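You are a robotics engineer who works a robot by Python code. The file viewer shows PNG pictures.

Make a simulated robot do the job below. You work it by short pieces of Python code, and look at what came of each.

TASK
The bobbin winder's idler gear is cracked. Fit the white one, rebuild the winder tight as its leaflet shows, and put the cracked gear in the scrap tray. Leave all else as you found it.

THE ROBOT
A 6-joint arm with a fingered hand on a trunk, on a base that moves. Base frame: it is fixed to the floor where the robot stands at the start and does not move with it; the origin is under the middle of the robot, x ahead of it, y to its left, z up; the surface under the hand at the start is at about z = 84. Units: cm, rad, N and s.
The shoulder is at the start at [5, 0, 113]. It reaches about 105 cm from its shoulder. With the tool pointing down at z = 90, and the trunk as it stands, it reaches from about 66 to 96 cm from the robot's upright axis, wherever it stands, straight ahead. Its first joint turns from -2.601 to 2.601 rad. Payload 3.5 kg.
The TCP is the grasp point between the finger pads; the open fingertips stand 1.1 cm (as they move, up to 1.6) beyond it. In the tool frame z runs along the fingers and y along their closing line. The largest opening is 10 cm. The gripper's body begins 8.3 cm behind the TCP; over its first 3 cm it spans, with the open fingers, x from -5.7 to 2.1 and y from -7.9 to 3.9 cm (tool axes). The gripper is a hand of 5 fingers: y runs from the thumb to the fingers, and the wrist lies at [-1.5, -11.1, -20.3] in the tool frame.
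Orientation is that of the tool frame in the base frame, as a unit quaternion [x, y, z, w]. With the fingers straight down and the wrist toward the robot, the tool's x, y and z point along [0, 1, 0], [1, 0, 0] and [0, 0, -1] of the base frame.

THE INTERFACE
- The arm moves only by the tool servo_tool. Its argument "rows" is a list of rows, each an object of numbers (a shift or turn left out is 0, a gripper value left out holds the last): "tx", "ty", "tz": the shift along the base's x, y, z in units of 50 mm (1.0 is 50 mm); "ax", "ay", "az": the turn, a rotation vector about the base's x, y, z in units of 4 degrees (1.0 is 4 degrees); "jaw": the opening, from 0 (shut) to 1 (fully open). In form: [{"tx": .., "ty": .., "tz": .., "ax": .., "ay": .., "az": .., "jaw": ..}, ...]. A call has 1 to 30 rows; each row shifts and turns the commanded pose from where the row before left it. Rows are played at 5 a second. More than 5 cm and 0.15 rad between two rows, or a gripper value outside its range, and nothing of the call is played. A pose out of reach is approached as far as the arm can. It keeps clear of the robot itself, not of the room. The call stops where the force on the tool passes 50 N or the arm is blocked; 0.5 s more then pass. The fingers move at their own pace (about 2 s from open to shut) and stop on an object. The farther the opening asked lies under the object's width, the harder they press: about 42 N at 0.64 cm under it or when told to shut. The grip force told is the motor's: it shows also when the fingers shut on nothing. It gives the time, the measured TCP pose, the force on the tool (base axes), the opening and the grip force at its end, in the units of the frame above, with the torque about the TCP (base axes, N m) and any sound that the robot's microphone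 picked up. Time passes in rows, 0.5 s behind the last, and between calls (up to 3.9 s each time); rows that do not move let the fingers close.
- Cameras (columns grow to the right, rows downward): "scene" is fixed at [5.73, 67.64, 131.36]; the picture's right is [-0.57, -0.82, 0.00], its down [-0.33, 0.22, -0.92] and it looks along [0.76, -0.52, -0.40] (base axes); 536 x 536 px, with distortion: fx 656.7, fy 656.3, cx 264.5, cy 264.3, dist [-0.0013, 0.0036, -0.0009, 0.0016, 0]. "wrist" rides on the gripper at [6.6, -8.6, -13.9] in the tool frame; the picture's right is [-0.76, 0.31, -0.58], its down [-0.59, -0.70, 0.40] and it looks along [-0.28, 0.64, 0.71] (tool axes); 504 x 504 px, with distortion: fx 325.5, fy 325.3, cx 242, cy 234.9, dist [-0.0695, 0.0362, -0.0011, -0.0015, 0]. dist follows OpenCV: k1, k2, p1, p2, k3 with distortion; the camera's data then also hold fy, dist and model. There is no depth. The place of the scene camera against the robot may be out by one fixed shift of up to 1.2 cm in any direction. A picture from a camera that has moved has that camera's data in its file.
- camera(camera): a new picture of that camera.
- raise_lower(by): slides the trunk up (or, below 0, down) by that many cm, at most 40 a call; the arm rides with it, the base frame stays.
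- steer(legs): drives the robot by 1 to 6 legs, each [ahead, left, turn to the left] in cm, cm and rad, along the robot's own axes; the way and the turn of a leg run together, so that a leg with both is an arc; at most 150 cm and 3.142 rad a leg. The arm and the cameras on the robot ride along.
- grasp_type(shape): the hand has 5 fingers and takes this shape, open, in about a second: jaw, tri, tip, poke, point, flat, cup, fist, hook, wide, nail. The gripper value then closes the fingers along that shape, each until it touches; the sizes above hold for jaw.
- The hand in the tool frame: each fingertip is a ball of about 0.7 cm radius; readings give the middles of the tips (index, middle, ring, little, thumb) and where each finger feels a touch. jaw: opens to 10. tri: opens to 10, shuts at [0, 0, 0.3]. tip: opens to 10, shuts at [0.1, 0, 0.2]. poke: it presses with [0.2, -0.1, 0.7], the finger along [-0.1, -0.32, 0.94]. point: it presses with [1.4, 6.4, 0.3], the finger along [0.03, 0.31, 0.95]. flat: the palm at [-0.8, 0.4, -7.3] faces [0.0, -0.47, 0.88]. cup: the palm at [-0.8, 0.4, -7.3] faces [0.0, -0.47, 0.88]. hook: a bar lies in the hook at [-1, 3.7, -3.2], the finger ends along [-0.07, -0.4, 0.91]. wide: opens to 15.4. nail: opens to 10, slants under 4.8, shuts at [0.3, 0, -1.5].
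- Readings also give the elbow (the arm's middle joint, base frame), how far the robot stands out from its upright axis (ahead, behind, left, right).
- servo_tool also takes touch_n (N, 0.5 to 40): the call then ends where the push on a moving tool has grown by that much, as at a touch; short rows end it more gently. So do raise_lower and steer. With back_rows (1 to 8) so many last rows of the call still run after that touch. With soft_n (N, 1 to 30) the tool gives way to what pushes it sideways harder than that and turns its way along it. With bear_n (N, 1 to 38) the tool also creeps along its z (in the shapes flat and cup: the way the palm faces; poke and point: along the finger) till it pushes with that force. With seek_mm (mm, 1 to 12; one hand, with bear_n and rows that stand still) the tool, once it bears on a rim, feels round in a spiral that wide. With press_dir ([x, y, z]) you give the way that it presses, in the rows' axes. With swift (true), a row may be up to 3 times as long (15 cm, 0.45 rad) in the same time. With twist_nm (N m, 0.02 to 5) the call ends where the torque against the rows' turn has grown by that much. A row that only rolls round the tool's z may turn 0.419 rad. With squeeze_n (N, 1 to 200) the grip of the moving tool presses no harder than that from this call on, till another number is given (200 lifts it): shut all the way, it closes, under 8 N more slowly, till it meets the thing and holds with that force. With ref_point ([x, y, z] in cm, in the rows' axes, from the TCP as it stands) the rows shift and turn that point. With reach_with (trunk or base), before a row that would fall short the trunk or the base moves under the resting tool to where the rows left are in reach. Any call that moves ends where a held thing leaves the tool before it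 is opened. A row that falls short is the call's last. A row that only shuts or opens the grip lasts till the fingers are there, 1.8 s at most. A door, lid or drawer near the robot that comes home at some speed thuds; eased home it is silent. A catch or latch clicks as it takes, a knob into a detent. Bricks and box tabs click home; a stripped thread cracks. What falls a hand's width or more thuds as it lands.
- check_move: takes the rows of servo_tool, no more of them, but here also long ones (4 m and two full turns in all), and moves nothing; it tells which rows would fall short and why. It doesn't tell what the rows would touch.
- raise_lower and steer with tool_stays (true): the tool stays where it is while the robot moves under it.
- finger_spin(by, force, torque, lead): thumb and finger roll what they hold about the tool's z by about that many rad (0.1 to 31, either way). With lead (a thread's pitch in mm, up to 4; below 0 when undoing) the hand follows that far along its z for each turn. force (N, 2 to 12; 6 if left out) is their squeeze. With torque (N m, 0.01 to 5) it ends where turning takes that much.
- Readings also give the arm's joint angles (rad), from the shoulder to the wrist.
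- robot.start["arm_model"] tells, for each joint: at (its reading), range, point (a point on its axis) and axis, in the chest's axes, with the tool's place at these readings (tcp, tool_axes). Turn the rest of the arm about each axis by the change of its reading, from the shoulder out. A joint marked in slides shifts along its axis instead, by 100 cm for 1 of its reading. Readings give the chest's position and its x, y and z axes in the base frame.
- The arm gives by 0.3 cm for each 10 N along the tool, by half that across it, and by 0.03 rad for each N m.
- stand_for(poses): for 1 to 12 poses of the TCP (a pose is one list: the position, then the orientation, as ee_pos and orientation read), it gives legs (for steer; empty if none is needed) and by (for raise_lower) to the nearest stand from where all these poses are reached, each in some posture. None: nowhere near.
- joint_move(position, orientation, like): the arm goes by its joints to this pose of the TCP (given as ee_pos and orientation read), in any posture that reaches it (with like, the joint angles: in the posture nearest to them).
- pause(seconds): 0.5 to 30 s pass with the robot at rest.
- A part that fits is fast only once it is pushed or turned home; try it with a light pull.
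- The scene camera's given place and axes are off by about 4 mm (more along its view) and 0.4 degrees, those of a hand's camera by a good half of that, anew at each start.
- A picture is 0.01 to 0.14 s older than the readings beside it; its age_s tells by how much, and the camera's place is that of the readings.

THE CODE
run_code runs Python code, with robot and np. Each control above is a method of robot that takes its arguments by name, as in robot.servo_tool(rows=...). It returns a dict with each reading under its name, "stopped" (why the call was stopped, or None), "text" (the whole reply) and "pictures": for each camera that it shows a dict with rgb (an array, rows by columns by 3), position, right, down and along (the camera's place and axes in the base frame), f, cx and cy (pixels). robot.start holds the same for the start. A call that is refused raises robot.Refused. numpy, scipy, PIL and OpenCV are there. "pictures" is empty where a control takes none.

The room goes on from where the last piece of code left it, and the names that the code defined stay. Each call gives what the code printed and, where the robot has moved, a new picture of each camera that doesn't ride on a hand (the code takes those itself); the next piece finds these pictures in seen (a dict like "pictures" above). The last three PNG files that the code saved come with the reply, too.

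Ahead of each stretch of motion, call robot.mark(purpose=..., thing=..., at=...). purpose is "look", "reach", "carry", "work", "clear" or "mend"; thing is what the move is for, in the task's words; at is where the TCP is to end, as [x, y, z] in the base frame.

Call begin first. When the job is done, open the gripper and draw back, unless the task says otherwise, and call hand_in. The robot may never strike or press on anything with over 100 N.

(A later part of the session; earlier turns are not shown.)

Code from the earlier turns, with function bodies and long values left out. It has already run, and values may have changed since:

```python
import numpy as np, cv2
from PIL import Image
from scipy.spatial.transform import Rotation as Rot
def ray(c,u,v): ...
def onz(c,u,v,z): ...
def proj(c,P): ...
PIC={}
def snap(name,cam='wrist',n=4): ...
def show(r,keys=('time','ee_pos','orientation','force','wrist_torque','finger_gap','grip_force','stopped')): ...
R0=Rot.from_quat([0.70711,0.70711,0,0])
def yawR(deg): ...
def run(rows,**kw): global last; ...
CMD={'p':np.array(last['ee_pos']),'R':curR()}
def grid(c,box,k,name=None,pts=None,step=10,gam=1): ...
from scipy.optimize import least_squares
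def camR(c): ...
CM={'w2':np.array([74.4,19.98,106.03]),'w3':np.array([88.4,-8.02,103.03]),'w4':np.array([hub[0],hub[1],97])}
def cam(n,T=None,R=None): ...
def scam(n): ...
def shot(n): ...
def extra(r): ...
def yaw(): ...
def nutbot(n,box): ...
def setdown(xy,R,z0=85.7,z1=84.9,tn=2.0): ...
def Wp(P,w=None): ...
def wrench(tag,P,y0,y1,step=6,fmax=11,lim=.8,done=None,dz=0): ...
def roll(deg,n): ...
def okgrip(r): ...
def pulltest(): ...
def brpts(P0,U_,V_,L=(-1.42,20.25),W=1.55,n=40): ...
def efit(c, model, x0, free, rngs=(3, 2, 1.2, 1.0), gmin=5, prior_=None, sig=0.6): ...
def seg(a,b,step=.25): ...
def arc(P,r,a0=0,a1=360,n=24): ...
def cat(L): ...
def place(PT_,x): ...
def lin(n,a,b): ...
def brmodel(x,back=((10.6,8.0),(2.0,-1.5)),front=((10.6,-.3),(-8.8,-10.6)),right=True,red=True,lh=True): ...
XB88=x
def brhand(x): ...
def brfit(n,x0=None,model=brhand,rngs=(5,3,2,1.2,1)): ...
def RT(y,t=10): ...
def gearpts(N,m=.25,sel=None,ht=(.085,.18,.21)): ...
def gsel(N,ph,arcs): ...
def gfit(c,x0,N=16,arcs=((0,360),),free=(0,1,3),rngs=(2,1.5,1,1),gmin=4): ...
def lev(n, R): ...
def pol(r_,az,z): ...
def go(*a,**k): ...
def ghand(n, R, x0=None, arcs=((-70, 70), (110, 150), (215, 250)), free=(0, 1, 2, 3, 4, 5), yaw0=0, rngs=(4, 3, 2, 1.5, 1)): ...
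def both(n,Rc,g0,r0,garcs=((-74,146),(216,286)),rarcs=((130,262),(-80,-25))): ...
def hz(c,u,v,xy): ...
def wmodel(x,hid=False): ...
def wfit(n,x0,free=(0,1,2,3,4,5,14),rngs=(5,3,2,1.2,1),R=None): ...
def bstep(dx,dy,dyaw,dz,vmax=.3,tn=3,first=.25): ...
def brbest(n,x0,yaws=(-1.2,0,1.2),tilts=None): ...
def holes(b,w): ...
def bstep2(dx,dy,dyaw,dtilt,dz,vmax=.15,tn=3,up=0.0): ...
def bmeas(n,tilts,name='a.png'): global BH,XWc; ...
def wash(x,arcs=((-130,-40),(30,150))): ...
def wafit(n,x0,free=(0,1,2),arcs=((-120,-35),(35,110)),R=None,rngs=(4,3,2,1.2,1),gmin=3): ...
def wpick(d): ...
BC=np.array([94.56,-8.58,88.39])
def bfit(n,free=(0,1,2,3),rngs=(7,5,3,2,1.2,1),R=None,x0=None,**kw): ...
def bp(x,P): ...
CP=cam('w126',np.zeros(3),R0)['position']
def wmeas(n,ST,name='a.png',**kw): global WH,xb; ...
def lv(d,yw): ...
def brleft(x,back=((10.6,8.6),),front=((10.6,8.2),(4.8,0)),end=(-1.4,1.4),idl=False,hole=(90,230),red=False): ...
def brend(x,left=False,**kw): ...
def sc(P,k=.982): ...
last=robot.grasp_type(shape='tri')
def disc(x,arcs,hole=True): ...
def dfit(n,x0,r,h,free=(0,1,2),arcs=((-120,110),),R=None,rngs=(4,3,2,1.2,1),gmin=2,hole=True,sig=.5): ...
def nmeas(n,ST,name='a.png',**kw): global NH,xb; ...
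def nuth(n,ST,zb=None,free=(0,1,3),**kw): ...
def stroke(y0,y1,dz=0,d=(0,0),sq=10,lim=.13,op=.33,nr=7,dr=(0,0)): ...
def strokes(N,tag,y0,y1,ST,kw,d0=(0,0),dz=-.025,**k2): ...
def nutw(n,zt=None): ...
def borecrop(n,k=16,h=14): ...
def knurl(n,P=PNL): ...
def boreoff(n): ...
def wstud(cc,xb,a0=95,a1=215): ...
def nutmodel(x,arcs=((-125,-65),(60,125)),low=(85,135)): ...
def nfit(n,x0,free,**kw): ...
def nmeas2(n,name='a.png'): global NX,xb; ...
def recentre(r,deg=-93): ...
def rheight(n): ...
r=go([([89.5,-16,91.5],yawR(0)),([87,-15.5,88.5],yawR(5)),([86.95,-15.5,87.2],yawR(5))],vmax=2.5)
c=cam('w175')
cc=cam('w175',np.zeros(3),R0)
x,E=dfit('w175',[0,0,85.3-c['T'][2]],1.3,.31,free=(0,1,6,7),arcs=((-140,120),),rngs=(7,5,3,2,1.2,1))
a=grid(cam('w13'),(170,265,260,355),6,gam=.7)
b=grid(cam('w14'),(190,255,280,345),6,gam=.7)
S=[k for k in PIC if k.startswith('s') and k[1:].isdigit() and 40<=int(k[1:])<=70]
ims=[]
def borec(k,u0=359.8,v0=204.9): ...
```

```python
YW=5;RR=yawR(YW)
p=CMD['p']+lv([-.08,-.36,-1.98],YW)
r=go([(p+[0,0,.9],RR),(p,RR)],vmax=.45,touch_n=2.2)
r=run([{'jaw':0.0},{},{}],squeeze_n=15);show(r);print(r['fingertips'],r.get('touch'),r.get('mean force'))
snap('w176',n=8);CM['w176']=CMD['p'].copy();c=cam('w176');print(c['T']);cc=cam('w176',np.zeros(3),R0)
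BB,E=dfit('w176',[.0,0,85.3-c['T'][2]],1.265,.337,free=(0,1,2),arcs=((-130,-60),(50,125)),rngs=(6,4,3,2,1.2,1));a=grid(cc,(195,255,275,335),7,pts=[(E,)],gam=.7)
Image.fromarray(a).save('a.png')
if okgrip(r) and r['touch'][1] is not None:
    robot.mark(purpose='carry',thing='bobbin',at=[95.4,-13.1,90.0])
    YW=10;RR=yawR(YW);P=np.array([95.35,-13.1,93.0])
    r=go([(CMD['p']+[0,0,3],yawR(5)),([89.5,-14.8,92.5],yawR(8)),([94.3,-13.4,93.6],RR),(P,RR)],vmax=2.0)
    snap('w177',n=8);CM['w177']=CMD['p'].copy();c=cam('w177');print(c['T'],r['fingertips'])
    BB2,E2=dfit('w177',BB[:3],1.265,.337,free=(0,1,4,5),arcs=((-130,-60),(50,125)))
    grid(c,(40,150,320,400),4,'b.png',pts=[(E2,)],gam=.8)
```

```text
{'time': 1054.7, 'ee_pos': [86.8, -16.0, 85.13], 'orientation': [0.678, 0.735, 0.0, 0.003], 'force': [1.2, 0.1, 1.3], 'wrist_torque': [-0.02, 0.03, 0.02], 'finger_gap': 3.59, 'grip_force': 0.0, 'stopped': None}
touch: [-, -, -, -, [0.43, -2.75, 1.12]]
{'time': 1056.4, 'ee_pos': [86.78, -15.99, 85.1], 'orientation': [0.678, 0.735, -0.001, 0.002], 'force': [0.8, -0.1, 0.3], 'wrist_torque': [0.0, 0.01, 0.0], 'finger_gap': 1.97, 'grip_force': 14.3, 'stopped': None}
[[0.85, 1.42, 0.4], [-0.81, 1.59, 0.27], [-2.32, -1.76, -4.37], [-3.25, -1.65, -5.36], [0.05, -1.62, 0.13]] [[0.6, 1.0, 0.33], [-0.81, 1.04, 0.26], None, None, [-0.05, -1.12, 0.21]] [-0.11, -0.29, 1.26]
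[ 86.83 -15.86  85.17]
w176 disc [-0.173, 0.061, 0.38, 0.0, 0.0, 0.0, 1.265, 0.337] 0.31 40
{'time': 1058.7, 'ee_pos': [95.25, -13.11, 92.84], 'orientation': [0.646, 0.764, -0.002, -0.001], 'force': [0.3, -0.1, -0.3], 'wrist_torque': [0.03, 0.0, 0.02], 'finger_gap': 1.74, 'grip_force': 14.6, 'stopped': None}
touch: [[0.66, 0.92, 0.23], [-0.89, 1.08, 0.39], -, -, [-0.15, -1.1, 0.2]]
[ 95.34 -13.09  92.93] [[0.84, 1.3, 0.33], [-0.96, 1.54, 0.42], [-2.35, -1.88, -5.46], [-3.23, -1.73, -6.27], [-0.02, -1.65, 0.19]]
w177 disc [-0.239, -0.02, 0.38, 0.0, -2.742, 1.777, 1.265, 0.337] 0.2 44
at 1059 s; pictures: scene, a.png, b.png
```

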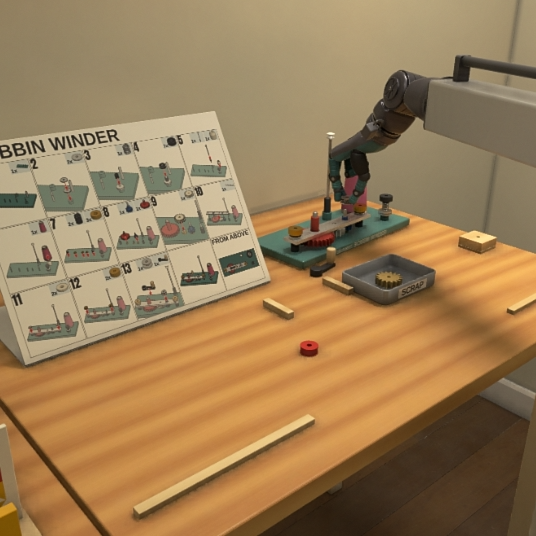

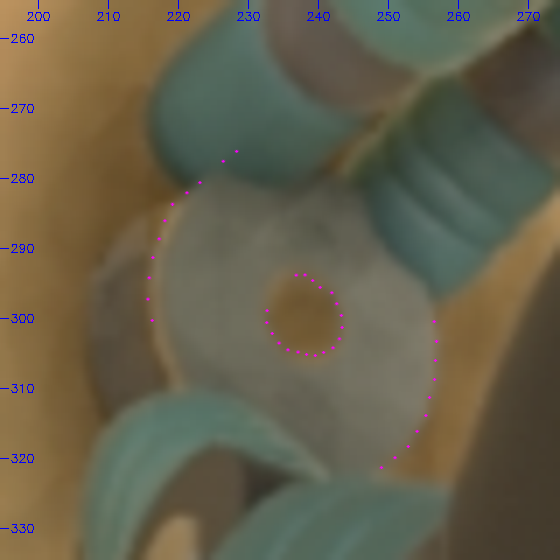

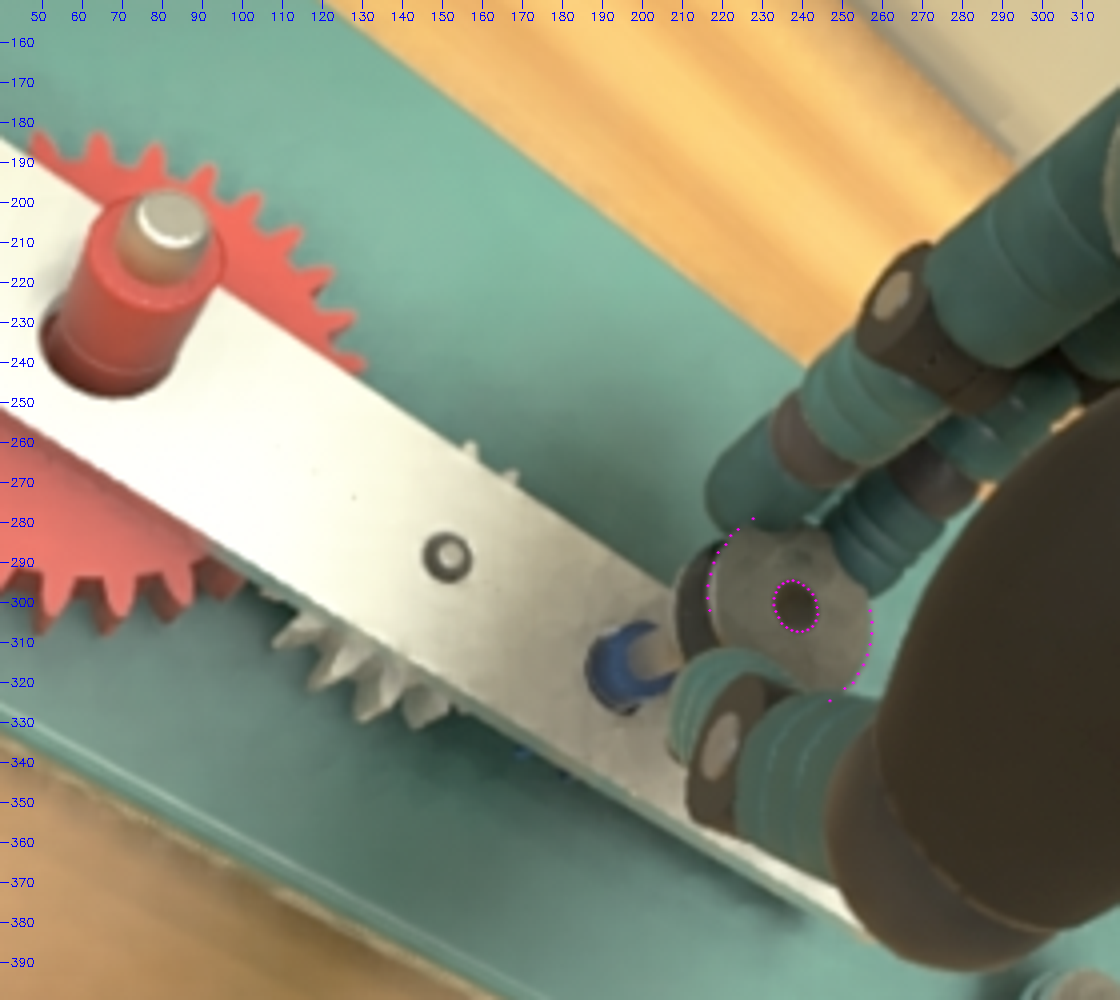

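```python
print(CMD, last.keys())
print([k for k in PIC.keys()][-12:])
from PIL import Image
Image.fromarray(PIC['w177'].astype(np.uint8) if isinstance(PIC['w177'],np.ndarray) else PIC['w177']['rgb']).resize((1008,1008),Image.LANCZOS).save('a.png')
```

```text
{'p': array([ 95.35, -13.1 ,  93.  ]), 'R': Rotation.from_matrix(array([[-0.17,  0.98,  0.  ],
                            [ 0.98,  0.17,  0.  ],
                            [ 0.  ,  0.  , -1.  ]]))} dict_keys(['stopped', 'text', 'time', 'ee_pos', 'orientation', 'force', 'wrist_torque', 'finger_gap', 'grip_force', 'shape', 'fingertips', 'touch', 'joint angles', 'elbow', "joints allow a turn about the tool's z of", 'trunk travel left (down, up)', 'robot x, y, heading', 'stands out', 'chest position', 'chest axes', 'pictures'])
['w172_7', 'w172_8', 'w172_9', 'w172_10', 'w172_11', 'w172_12', 'w173', 'w174', 'w175', 's90', 'w176', 'w177']
at 1059 s; pictures: a.png
```

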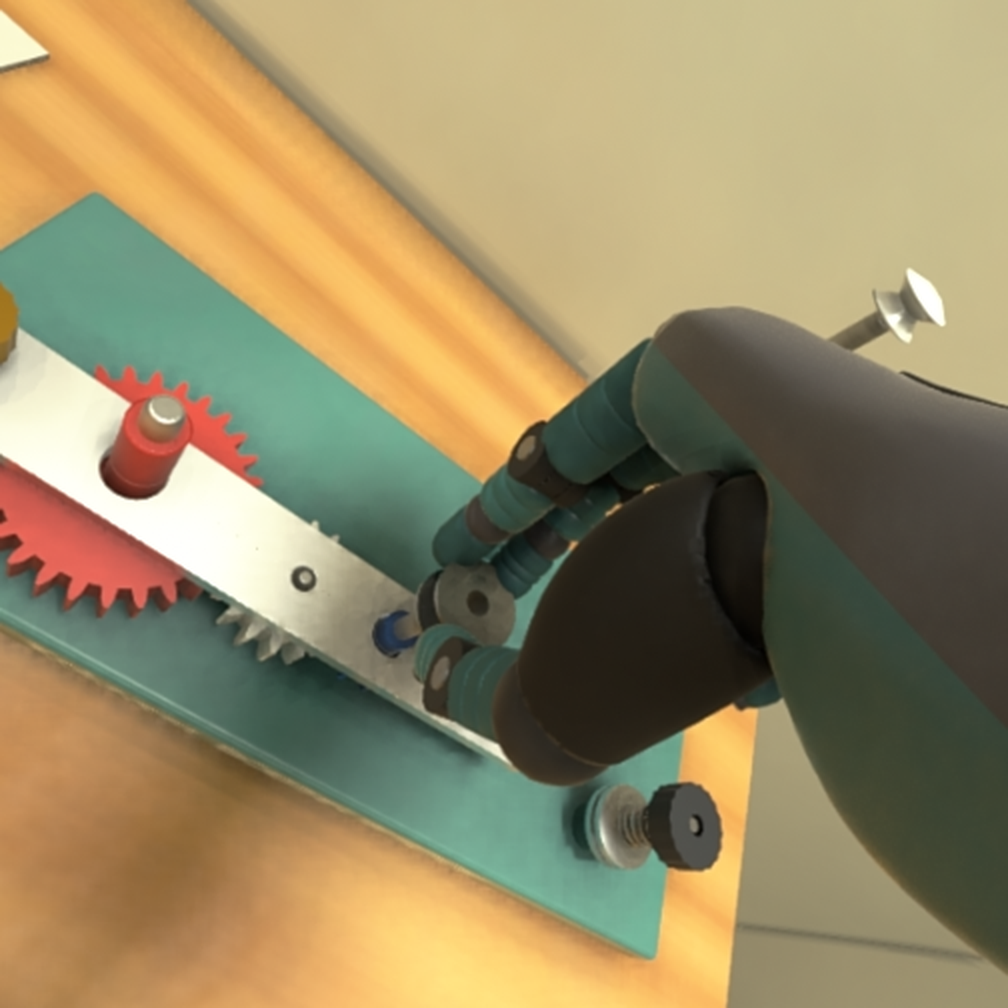

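```python
print(XB88,CP,BC)
c=cam('w177')
grid(c,(170,260,270,350),10,'a.png',gam=.7)
ims=[]
for n in ('w13','w14','w174','w175'):
    ims.append(PIC[n]['rgb']); print(n,PIC[n]['tcp'])
Image.fromarray(np.vstack([np.hstack(ims[:2]),np.hstack(ims[2:])])).save('b.png')
```

```text
[94.55 -8.44 88.39  9.76  0.    0.    1.63 10.96 -1.46  4.18  0.89  9.55  0.39  0.39] [-8.48  6.53 13.66] [94.56 -8.58 88.39]
w13 [ 96.25 -12.66  92.59]
w14 [ 96.26 -12.5   89.91]
w174 [ 94.77 -17.07  92.94]
w175 [ 86.71 -15.41  87.35]
at 1059 s; pictures: a.png, b.png
```

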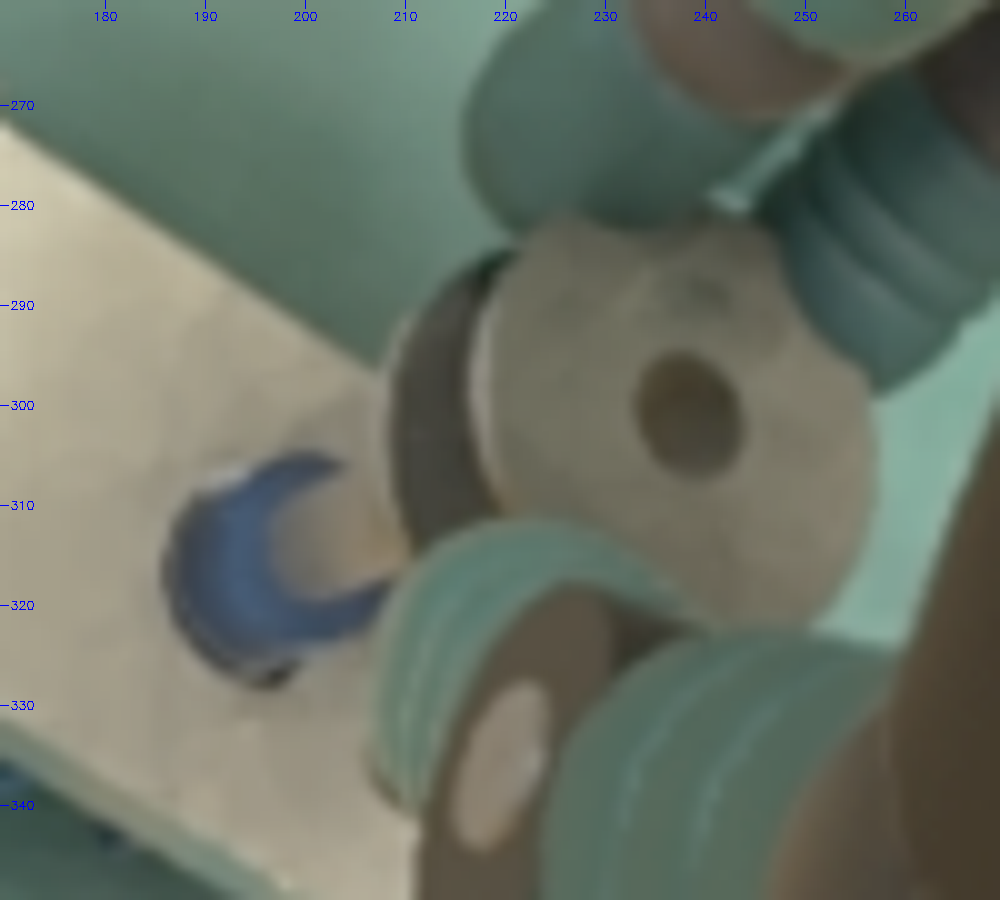

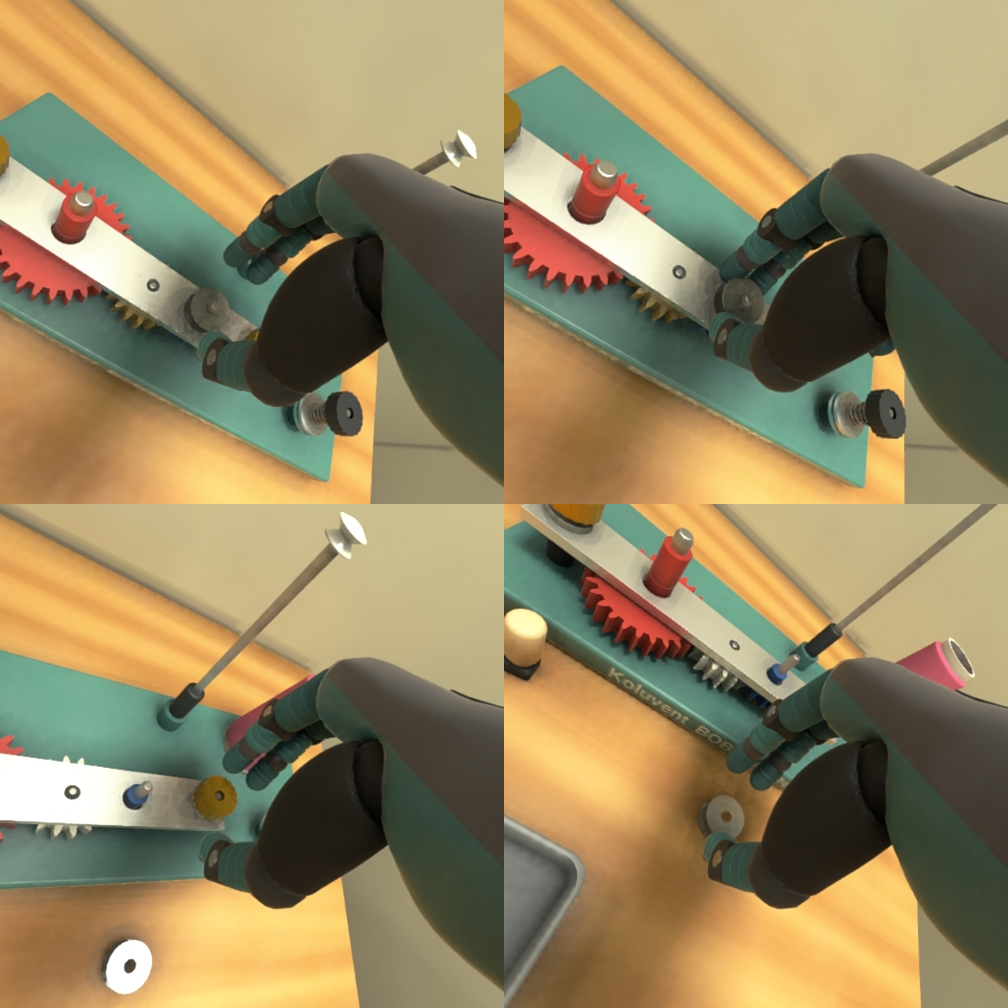

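```python
c=cam('w174');grid(c,(55,265,165,320),9,'a.png',gam=1)
c=cam('w175');grid(c,(215,125,315,195),10,'b.png',gam=1)
c=cam('w14');grid(c,(160,255,280,335),8,'c.png',gam=.7)
```

```text
at 1059 s; pictures: a.png, b.png, c.png
```

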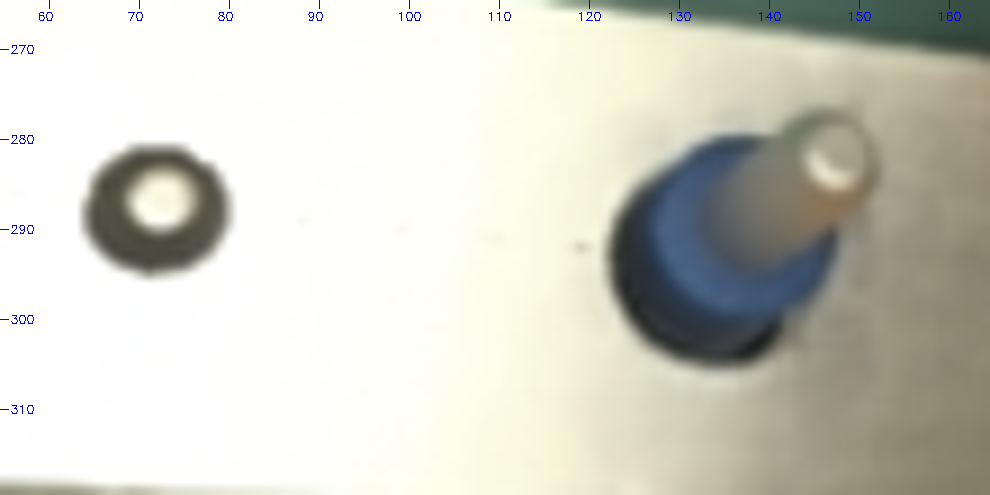

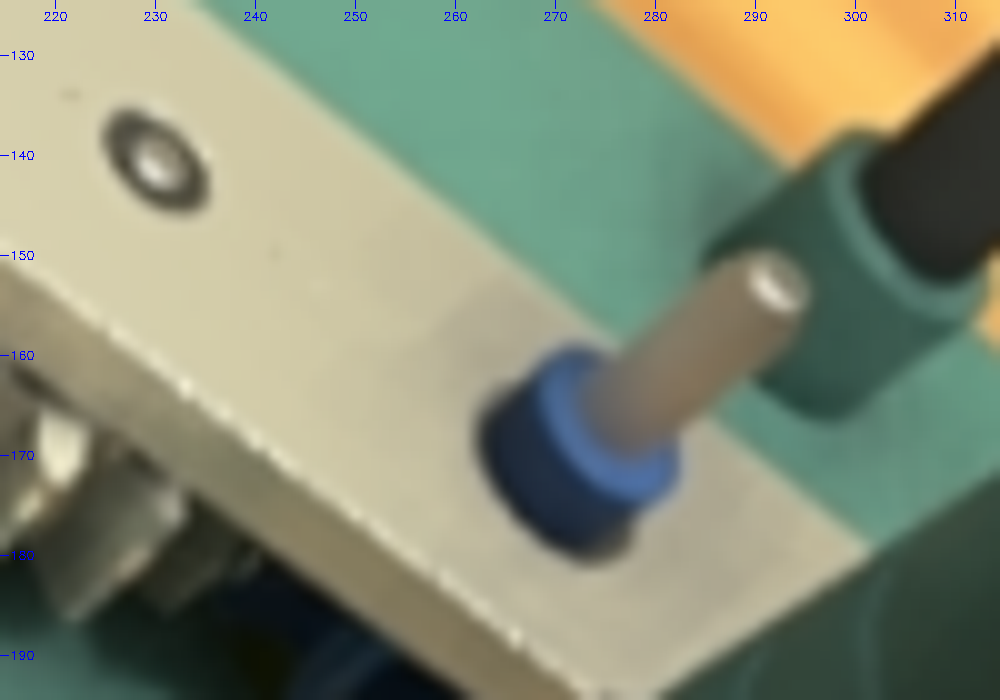

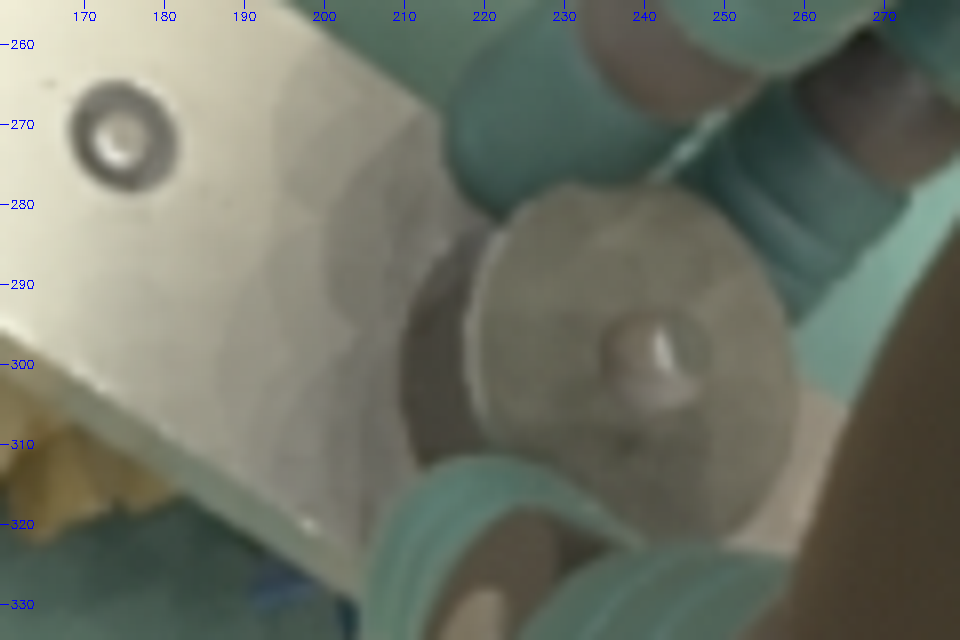

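```python
def mid(x,back=(-4.5,0),front=(-3.5,0),red=(100,230)):
    pass
def brmid(x,back,front,red=(90,200),idl=True):
    W,Lh,yi,yr,rr,ys,rs,ri=x[6:14];L=[lin(int(abs(a-b)*5)+2,[W,a,0],[W,b,0]) for a,b in back]+[lin(int(abs(a-b)*5)+2,[-W,a,0],[-W,b,0]) for a,b in front]
    if idl: L.append(arc([0,yi,0],ri))
    if red: L.append(arc([0,yr,0],rr,red[0],red[1],12))
    return place(cat(L),x)
def mfit(n,back,front,red=(70,220),free=(0,1,2,3),x0=None,R=None,rngs=(7,5,3,2,1.2,1),idl=True,BCx=None):
    c=cam(n);R=Rot.from_quat(PIC[n]['q']) if R is None else R
    yw=np.degrees((R*R0.inv()).as_rotvec()[2]);Rz=Rot.from_euler('z',-yw,degrees=True)
    cc=cam(n,np.zeros(3),Rz*R);y=XB88.copy();y[:6]=np.r_[Rz.apply((BC if BCx is None else BCx)-c['T']),10.3-yw,0,0] if x0 is None else x0[:6]
    x,E,e,m=efit(cc,lambda x:brmid(x,back,front,red,idl),y,list(free),rngs=rngs,gmin=4);print(n,'yw',round(yw,2),'bridge',np.round(x[:6],3).tolist(),round(e,2),m);return x,E,cc
xb7,E7,c7=mfit('w177',[(8,5.5),(2.5,-3.8)],[(7,-4.5)])
xb4,E4,c4=mfit('w14',[(8,5.5),(2,-2.5)],[(7,-4)],BCx=np.array([95.8,-8.1,88.39]))
xb74,E74,c74=mfit('w174',[(0,-7.5)],[(0,-7.5)],red=None)
xb75,E75,c75=mfit('w175',[(8,5.5),(2,-3.5)],[(7,-5)],red=(120,240))
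a=grid(c7,(0,150,280,380),3,pts=[(E7,(255,0,255)),(proj(c7,brmid(xb7,[(8,-8)],[(8,-8)],(0,360))[0]),(0,255,0))])
b=grid(c4,(0,150,280,380),3,pts=[(E4,(255,0,255)),(proj(c4,brmid(xb4,[(8,-8)],[(8,-8)],(0,360))[0]),(0,255,0))])
Image.fromarray(np.vstack([a,b])).save('a.png')
```

```text
w177 yw 9.57 bridge [0.026, 4.676, -4.645, 0.803, 0.0, 0.0] 0.1 140
w14 yw 5.35 bridge [0.238, 4.603, -1.658, 0.234, 0.0, 0.0] 0.09 128
w174 yw -18.55 bridge [-3.054, 8.13, -4.757, 28.78, 0.0, 0.0] 0.11 102
w175 yw 4.62 bridge [8.283, 6.303, 1.168, 5.727, 0.0, 0.0] 0.1 141
at 1059 s; pictures: a.png
```

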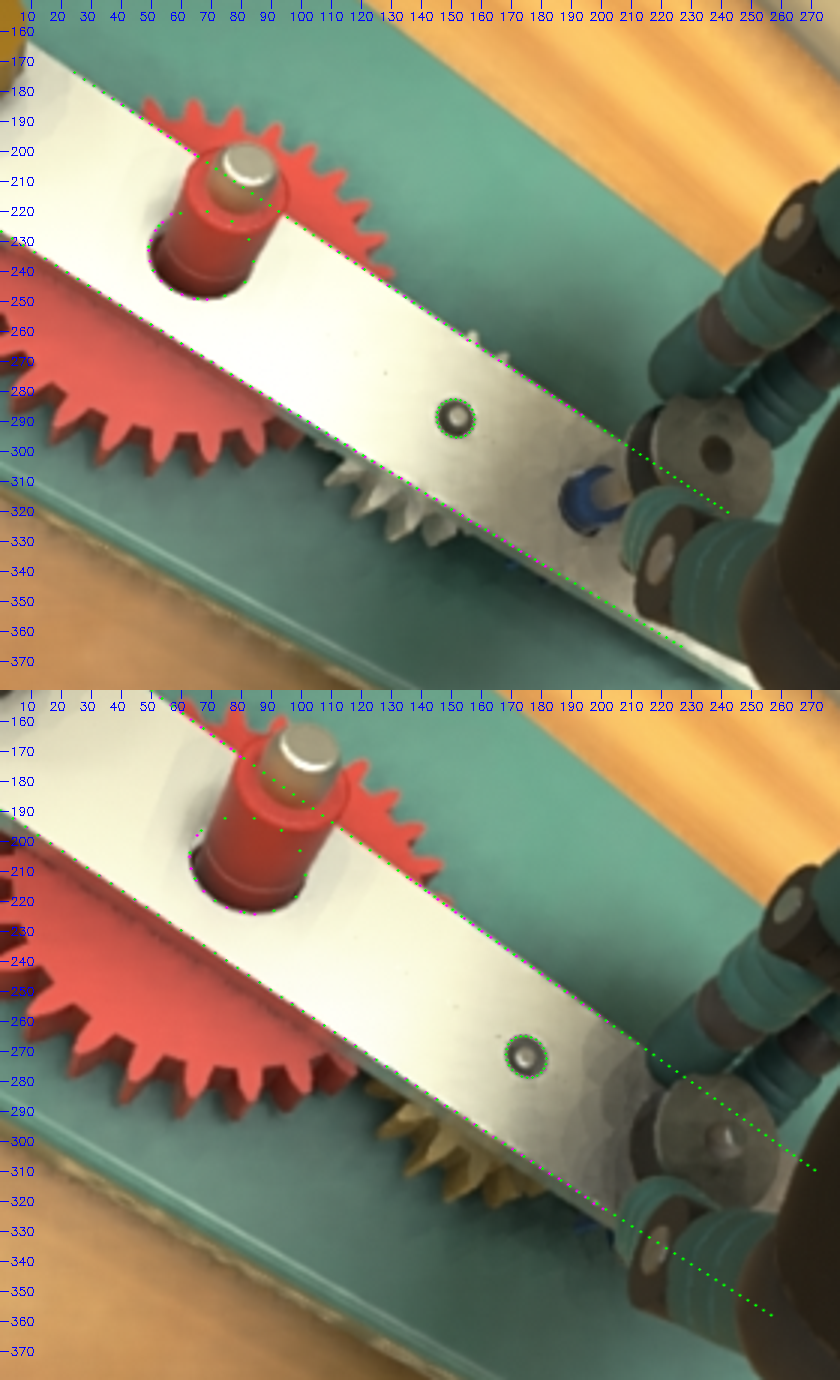

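```python
def tob(xb,P):
    R=Rot.from_euler('z',xb[3],degrees=True);return R.inv().apply(np.array(P)-xb[:3])
def rayb(c,xb,u,v):
    R=Rot.from_euler('z',xb[3],degrees=True);return tob(xb,c['position']),R.inv().apply(ray(c,u,v))
def tri2(L):
    A=np.zeros((3,3));b=np.zeros(3)
    for o,d in L:
        d=d/np.linalg.norm(d);M=np.eye(3)-np.outer(d,d);A+=M;b+=M@o
    P=np.linalg.solve(A,b);return P,[np.linalg.norm(np.cross(P-o,d/np.linalg.norm(d))) for o,d in L]
print('tip',tri2([rayb(c74,xb74,147.3,281.6),rayb(c75,xb75,292.4,152.8)]))
print('shoulder',tri2([rayb(c74,xb74,137.3,289.8),rayb(c75,xb75,275.5,167.0),rayb(c7,xb7,201,314)]))
# shoulder circle fits
for n,c,xb,ar in (('174',c74,xb74,(60,300)),('175',c75,xb75,(20,270)),('177',c7,xb7,(20,200))):
    f=lambda x:place(place(cat([arc([0,0,0],x[6],ar[0],ar[1],24)]),x),xb)
    x,E,e,m=efit(c,f,[0.0,-4.72,.62,0,0,0,.5],[0,1,6],rngs=(2,1.5,1,1),gmin=3);print(n,x,e,m)
    f=lambda x:place(place(cat([arc([0,0,0],x[6],40,230,24)]),x),xb)
    x,E,e,m=efit(c,f,[0.0,-4.72,0,0,0,0,.62],[0,1,6],rngs=(2,1.5,1,1),gmin=3);print(n,'hole',x,e,m)
x4,Eb4=dfit('w14',[0,-.12,.15],1.265,.337,free=(0,1,2),arcs=((-150,-95),(-60,120)),hole=False)
x7,Eb7=dfit('w177',[-.12,-.12,.2],1.265,.337,free=(0,1,2),arcs=((-150,-70),(20,120)))
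print('w14 bobbin in bridge frame',tob(xb4,x4[:3]))
o,d=rayb(c4,xb4,*proj(c4,x4[:3])[0])
for z in (1.6,1.7,1.8,1.9,2.0): print(z,o+d*(z-o[2])/d[2])
a=grid(c7,(180,265,270,335),10,pts=[(Eb7,(255,0,255)),(proj(c7,disc(x7,((0,360),))[0]),(0,255,0))],gam=.7)
b=grid(c4,(180,265,270,335),10,pts=[(Eb4,(255,0,255)),(proj(c4,disc(x4,((0,360),))[0]),(0,255,0))],gam=.7)
Image.fromarray(np.vstack([a,b])).save('a.png')
```

```text
tip (array([ 0.09, -4.78,  2.13]), [np.float64(0.008862103471305015), np.float64(0.008862103471304861)])
shoulder (array([ 0.1 , -4.81,  0.52]), [np.float64(0.018078134914095816), np.float64(0.022957804612864178), np.float64(0.027589323214550706)])
174 [ 0.06 -4.8   0.62  0.    0.    0.    0.6 ] 0.10479453697534999 22
174 hole [-0.01 -4.8   0.    0.    0.    0.    0.69] 0.07816360717965275 23
175 [-0.05 -4.72  0.62  0.    0.    0.    0.59] 0.09479211795835622 23
175 hole [ 0.01 -4.78  0.    0.    0.    0.    0.67] 0.17542079939267996 24
177 [ 0.01 -4.84  0.62  0.    0.    0.    0.67] 0.12515955996011283 21
177 hole [-0.05 -4.77  0.    0.    0.    0.    0.65] 0.20261566772802536 24
w14 disc [-0.216, 0.048, 0.571, 0.0, 0.0, 0.0, 1.265, 0.337] 0.21 30
w177 disc [-0.099, -0.133, 0.154, 0.0, 0.0, 0.0, 1.265, 0.337] 0.16 47
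w14 bobbin in bridge frame [-0.47 -4.55  2.23]
1.6 [-0.08 -4.87  1.6 ]
1.7 [-0.14 -4.82  1.7 ]
1.8 [-0.2  -4.77  1.8 ]
1.9 [-0.26 -4.72  1.9 ]
2.0 [-0.33 -4.67  2.  ]
at 1059 s; pictures: a.png
```

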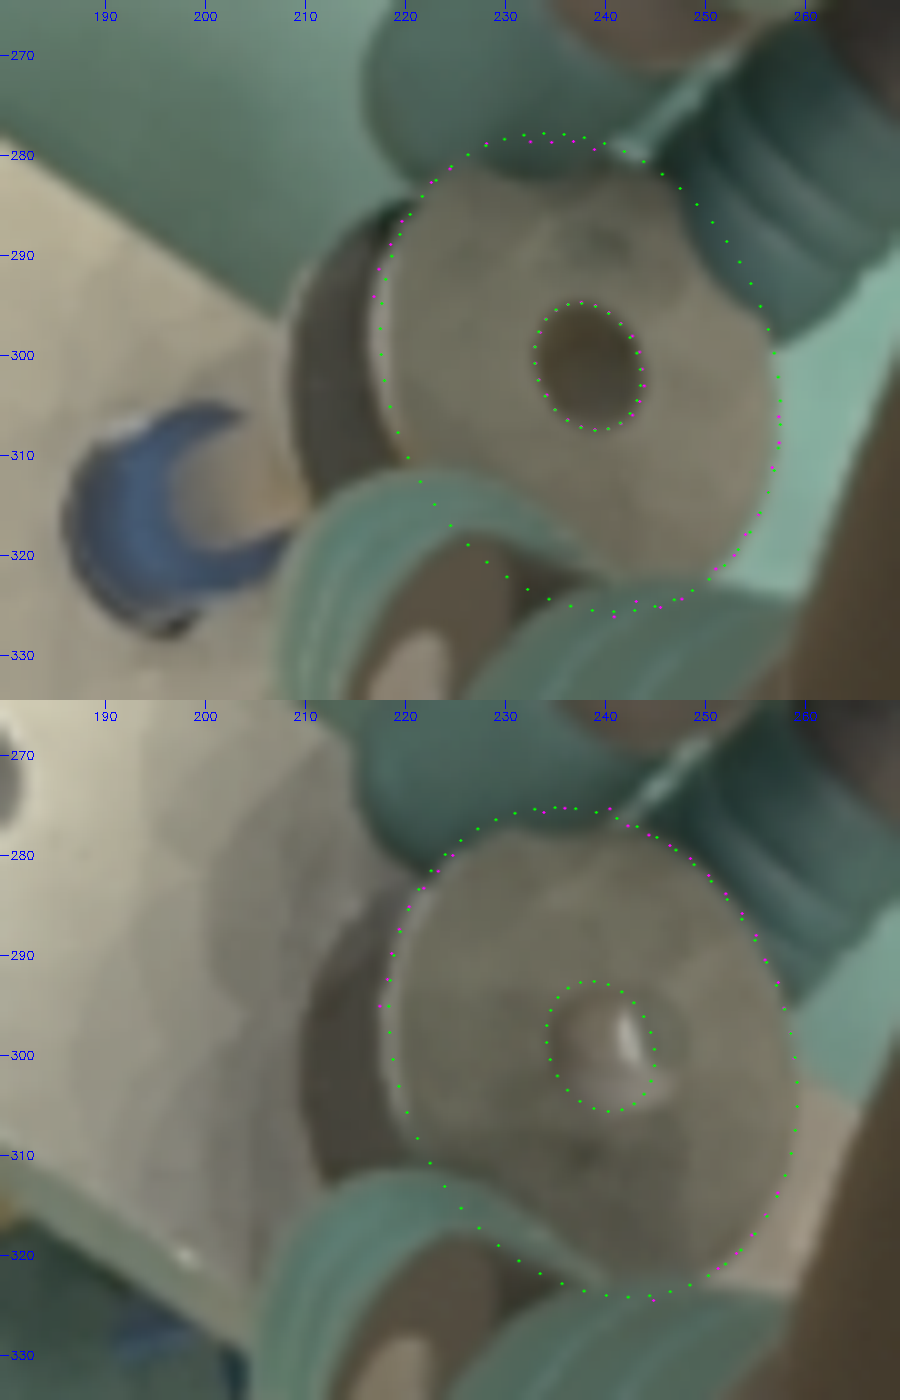

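```python
SPB=np.array([.085,-4.79,2.13])
for nm,R in (('q',None),('R0',yawR(10))):
    xb,E,cc=mfit('w177',[(8,5.5),(2.5,-3.8)],[(7,-4.5)],R=R)
    print(nm,'tip',sc(bp(xb,SPB)),'shoulder',sc(bp(xb,[.085,-4.79,.52])))
xb,E,cc=mfit('w177',[(8,5.5),(2.5,-3.8)],[(7,-4.5)],free=(0,1,2,3,4,5));print(sc(bp(xb,SPB)))
for n in ('w14','w177','w176'):
    x,E=dfit(n,[-.1,-.1,.2],1.265,.337,free=(0,1,2),arcs=((-140,-95),(65,125)),hole=False)
print(Rot.from_quat(PIC['w177']['q']).as_matrix(), (Rot.from_quat(PIC['w177']['q'])*yawR(10).inv()).as_rotvec(degrees=True))
print((camR(PIC['w177'])*yawR(10).inv()).as_rotvec(degrees=True))
c0=cam('w177',np.zeros(3),R0)
for z in (.1,.2,.3,.4): print(onz(c0,238.3,301.0,z))
```

```text
w177 yw 9.57 bridge [0.026, 4.676, -4.645, 0.803, 0.0, 0.0] 0.1 140
q tip [ 0.02  0.01 -2.22] shoulder [ 0.02  0.01 -3.81]
w177 yw 10.0 bridge [0.034, 4.684, -4.613, 0.775, 0.0, 0.0] 0.1 140
R0 tip [ 0.03  0.01 -2.19] shoulder [ 0.03  0.01 -3.77]
w177 yw 9.57 bridge [0.04, 4.672, -4.675, 0.789, -0.301, -0.049] 0.09 139
[ 0.02  0.01 -2.25]
w14 disc [-0.183, -0.041, 0.35, 0.0, 0.0, 0.0, 1.265, 0.337] 0.13 17
w177 disc [-0.178, -0.103, 0.157, 0.0, 0.0, 0.0, 1.265, 0.337] 0.13 14
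w176 disc [-0.27, 0.053, 0.365, 0.0, 0.0, 0.0, 1.265, 0.337] 0.19 16
[[-0.17  0.99 -0.  ]
 [ 0.99  0.17 -0.  ]
 [-0.   -0.   -1.  ]] [-0.1   0.23 -0.43]
[-0.05  0.25 -0.54]
[-0.06 -0.16  0.1 ]
[-0.12 -0.11  0.2 ]
[-0.18 -0.06  0.3 ]
[-0.25 -0.01  0.4 ]
at 1059 s; pictures: none, as the robot has not moved
```

```python
robot.mark(purpose='carry',thing='bobbin',at=[95.46,-12.96,89.9])
p=CMD['p']+lv([.13,.11,-1.1],10)
r=go([(p,RR)],vmax=.35,touch_n=2.5,extra=2)
shot('w178')
xb,E,cc=mfit('w178',[(8,5.5),(2.3,-3.3)],[(7,-4.3)])
print('tip',sc(bp(xb,SPB)))
x,E2=dfit('w178',[-.12,-.12,.2],1.265,.337,free=(0,1),arcs=((-140,-95),(65,125)))
grid(cc,(170,260,270,350),9,'a.png',gam=.7,pts=[(proj(cc,[bp(xb,SPB)]),(255,0,0)),(proj(cc,disc(x,((0,360),))[0]),(0,255,0))])
```

```text
{'time': 1060.2, 'ee_pos': [95.41, -12.85, 91.72], 'orientation': [0.646, 0.764, -0.002, -0.001], 'force': [-0.5, 0.6, -0.2], 'wrist_torque': [0.0, 0.01, 0.01], 'finger_gap': 1.7, 'grip_force': 15.1, 'stopped': None}
mean force: [0.27, 0.25, 0.47]
touch: [[0.59, 0.88, 0.21], [-0.82, 1.18, 0.41], -, -, [-0.17, -1.06, 0.22]]
w178 cmd [ 95.46 -12.97  91.9 ] cam [ 95.44 -12.74  91.8 ] tcp [ 95.41 -12.85  91.72] tips [0.84, 1.3, 0.33] [-0.22, -1.64, 0.21]
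w178 yw 9.57 bridge [-0.183, 4.5, -3.54, 0.793, 0.0, 0.0] 0.09 135
tip [-0.18 -0.17 -1.14]
w178 disc [-0.113, -0.169, 0.2, 0.0, 0.0, 0.0, 1.265, 0.337] 0.25 32
at 1060 s; pictures: scene, a.png
```

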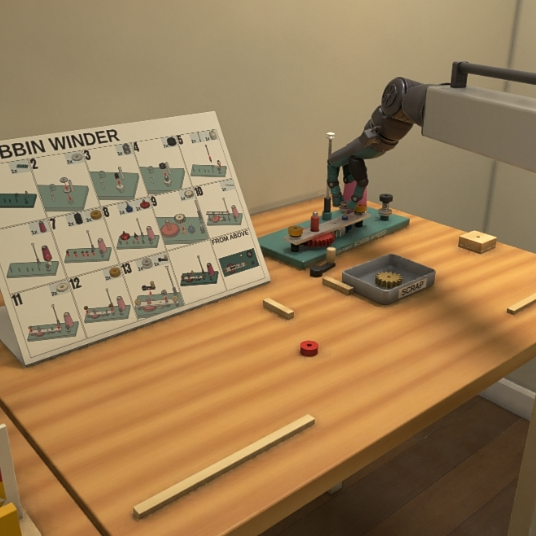

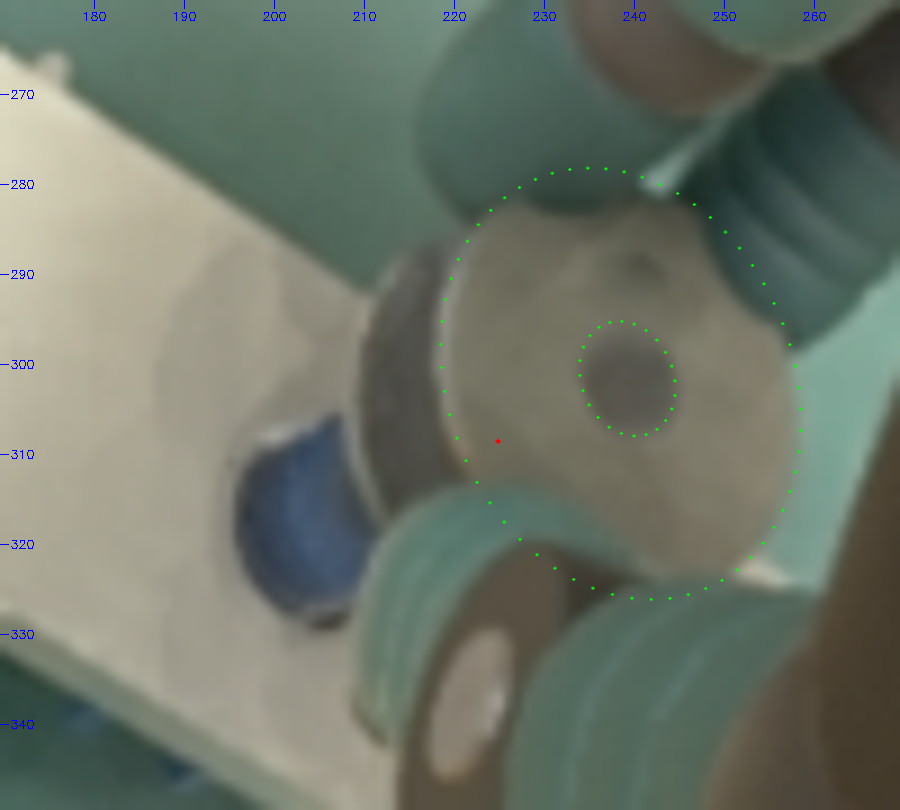

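```python
p=CMD['p']+lv([-.02,0,-2.2],10)
r=go([(p,RR)],vmax=.15,ease=False,touch_n=3.5)
shot('w179')
xb,E,cc=mfit('w179',[(8,5.5),(2.3,-2.5)],[(7,-4)])
print('tip',sc(bp(xb,SPB)))
x,E2=dfit('w179',[-.12,-.12,.2],1.265,.337,free=(0,1),arcs=((-140,-95),(65,125)))
grid(cc,(170,260,270,350),9,'a.png',gam=.7,pts=[(proj(cc,[bp(xb,SPB)]),(255,0,0))])
```

```text
{'time': 1063.7, 'ee_pos': [95.41, -12.92, 90.08], 'orientation': [0.646, 0.764, -0.002, -0.001], 'force': [-0.7, 0.8, 2.1], 'wrist_torque': [0.0, 0.0, 0.0], 'finger_gap': 1.7, 'grip_force': 15.2, 'stopped': "stopped in row 15: the force on the tool changed by as much as was asked; the commanded pose now lies on the row's line, as far along as the tool got"}
touch: [[0.66, 0.93, 0.31], [-0.88, 1.09, 0.41], -, -, [-0.28, -1.18, 0.29]]
heard: snap
w179 cmd [ 95.44 -12.97  90.08] cam [ 95.41 -12.88  90.08] tcp [ 95.41 -12.92  90.08] tips [0.84, 1.3, 0.33] [-0.05, -1.56, 0.26]
w179 yw 9.57 bridge [-0.147, 4.537, -1.8, 0.801, 0.0, 0.0] 0.09 131
tip [-0.15 -0.13  0.57]
w179 disc [-0.184, -0.142, 0.2, 0.0, 0.0, 0.0, 1.265, 0.337] 0.3 38
at 1064 s; pictures: scene, a.png
```

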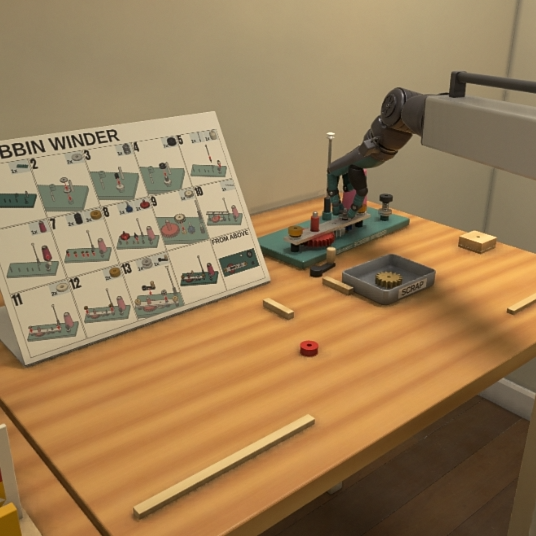

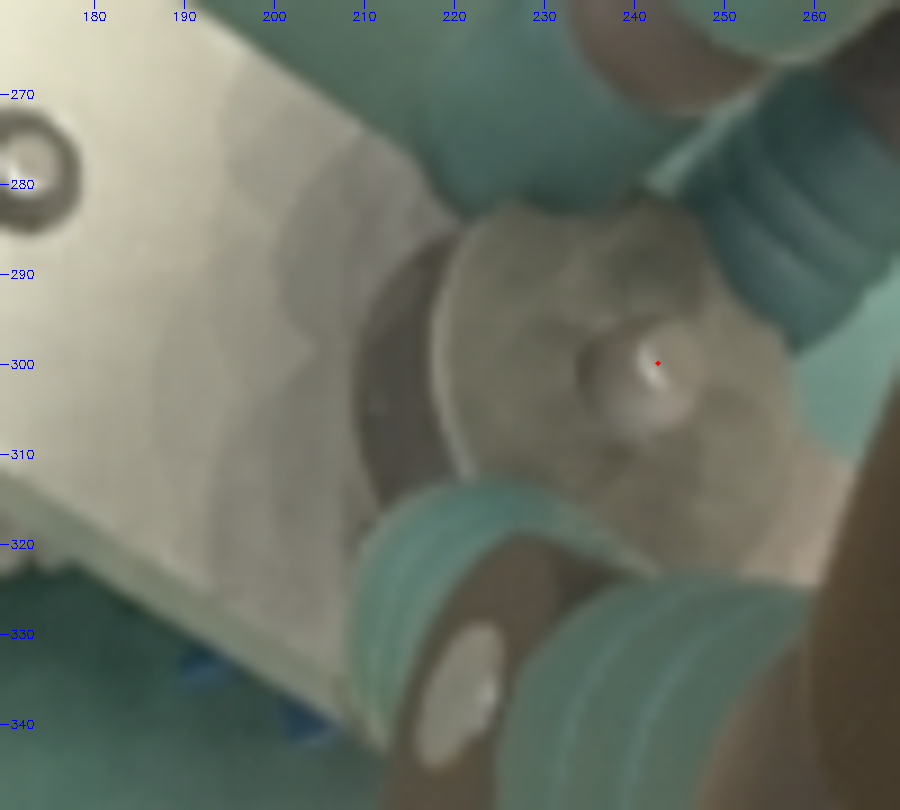

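```python
robot.mark(purpose='work',thing='bobbin',at=[95.44,-12.97,90.2])
r=pause_=None
p=CMD['p'].copy()
r=go([(p+[0,0,.35],RR)],vmax=.05,ease=False,touch_n=3.5,extra=0)
shot('w180')
xb,E,cc=mfit('w180',[(8,5.5),(2.3,-2.5)],[(7,-4)])
x,E2=dfit('w180',[-.12,-.12,.2],1.265,.337,free=(0,1),arcs=((-140,-95),(65,125)),hole=False)
a=grid(cc,(190,270,270,330),9,gam=.7,pts=[(proj(cc,[bp(xb,SPB)]),(255,0,0))]);b=grid(c4,(190,270,270,330),9,gam=.7)
Image.fromarray(np.vstack([a,b])).save('a.png')
ims=[PIC[n]['rgb'] for n in ('w10','w11','w12','w9')]
for n in ('w4','w5','w6','w7','w8','w9','w10','w11','w12'): print(n,PIC[n]['tcp'],PIC[n]['q'],PIC[n].get('tips'))
Image.fromarray(np.vstack([np.hstack(ims[:2]),np.hstack(ims[2:])])).save('b.png')
```

```text
{'time': 1065.4, 'ee_pos': [95.53, -12.86, 90.22], 'orientation': [0.646, 0.764, -0.002, -0.001], 'force': [-1.3, -0.1, -0.8], 'wrist_torque': [0.0, 0.01, -0.02], 'finger_gap': 1.69, 'grip_force': 14.7, 'stopped': None}
touch: [[0.66, 0.73, 0.24], [-0.91, 1.13, 0.31], -, -, [-0.16, -1.15, 0.3]]
w180 cmd [ 95.44 -12.97  90.43] cam [ 95.5  -12.94  90.19] tcp [ 95.53 -12.86  90.22] tips [0.8, 1.19, 0.28] [-0.08, -1.66, 0.17]
w180 yw 9.57 bridge [-0.182, 4.446, -1.972, 0.833, 0.0, 0.0] 0.09 131
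w180 disc [-0.233, -0.129, 0.2, 0.0, 0.0, 0.0, 1.265, 0.337] 0.19 16
w4 [94.92 -3.76 96.95] [ 0.68  0.74 -0.   -0.  ] [[0.06, 2.63, 0.38], [-0.92, -1.2, -3.17], [-2.34, -1.73, -3.99], [-3.3, -1.62, -4.94], [-0.03, -2.79, 0.27]]
w5 [95.37 -3.82 92.17] [ 0.67  0.74  0.   -0.  ] [[-0.03, 2.52, 0.39], [-0.92, -1.2, -3.17], [-2.34, -1.73, -3.99], [-3.3, -1.62, -4.94], [-0.05, -2.68, 0.27]]
w6 [95.35 -3.77 92.16] [ 0.67  0.74  0.   -0.  ] [[-0.09, 1.79, 0.46], [-0.9, -1.23, -3.29], [-2.34, -1.73, -3.99], [-3.3, -1.62, -4.94], [-0.01, -1.43, 0.28]]
w7 [95.53 -3.79 93.54] [ 0.67  0.74  0.   -0.  ] [[0.24, 0.69, 0.17], [-0.75, -1.22, -3.26], [-2.34, -1.73, -3.99], [-3.3, -1.62, -4.94], [-0.06, -1.1, 0.21]]
w8 [95.52 -3.99 91.8 ] [ 0.67  0.74  0.   -0.  ] [[0.13, 1.51, 0.26], [-0.86, -1.58, -4.57], [-2.28, -2.01, -5.39], [-3.25, -1.81, -6.14], [0.02, -1.36, 0.2]]
w9 [95.31 -3.71 94.16] [ 0.67  0.74  0.   -0.  ] [[0.13, 0.97, 0.2], [-0.82, -1.61, -4.99], [-2.34, -1.92, -5.55], [-3.21, -1.76, -6.31], [0.4, -0.94, 0.11]]
w10 [85.69  0.41 85.95] [0.63 0.78 0.   0.  ] [[0.13, 0.97, 0.2], [-0.82, -1.61, -4.99], [-2.34, -1.92, -5.55], [-3.21, -1.76, -6.31], [0.15, -0.95, 0.29]]
w11 [85.7   0.43 85.3 ] [0.63 0.78 0.   0.  ] [[0.25, 1.1, 0.31], [-0.82, -1.61, -4.99], [-2.34, -1.92, -5.55], [-3.21, -1.76, -6.31], [-0.21, -0.95, 0.21]]
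w12 [85.64  0.57 88.86] [0.63 0.78 0.   0.  ] [[-0.01, 1.81, 0.34], [-0.92, -1.24, -3.34], [-2.46, -1.73, -4.07], [-3.23, -1.45, -4.91], [-0.03, -1.92, 0.26]]
at 1065 s; pictures: scene, a.png, b.png
```

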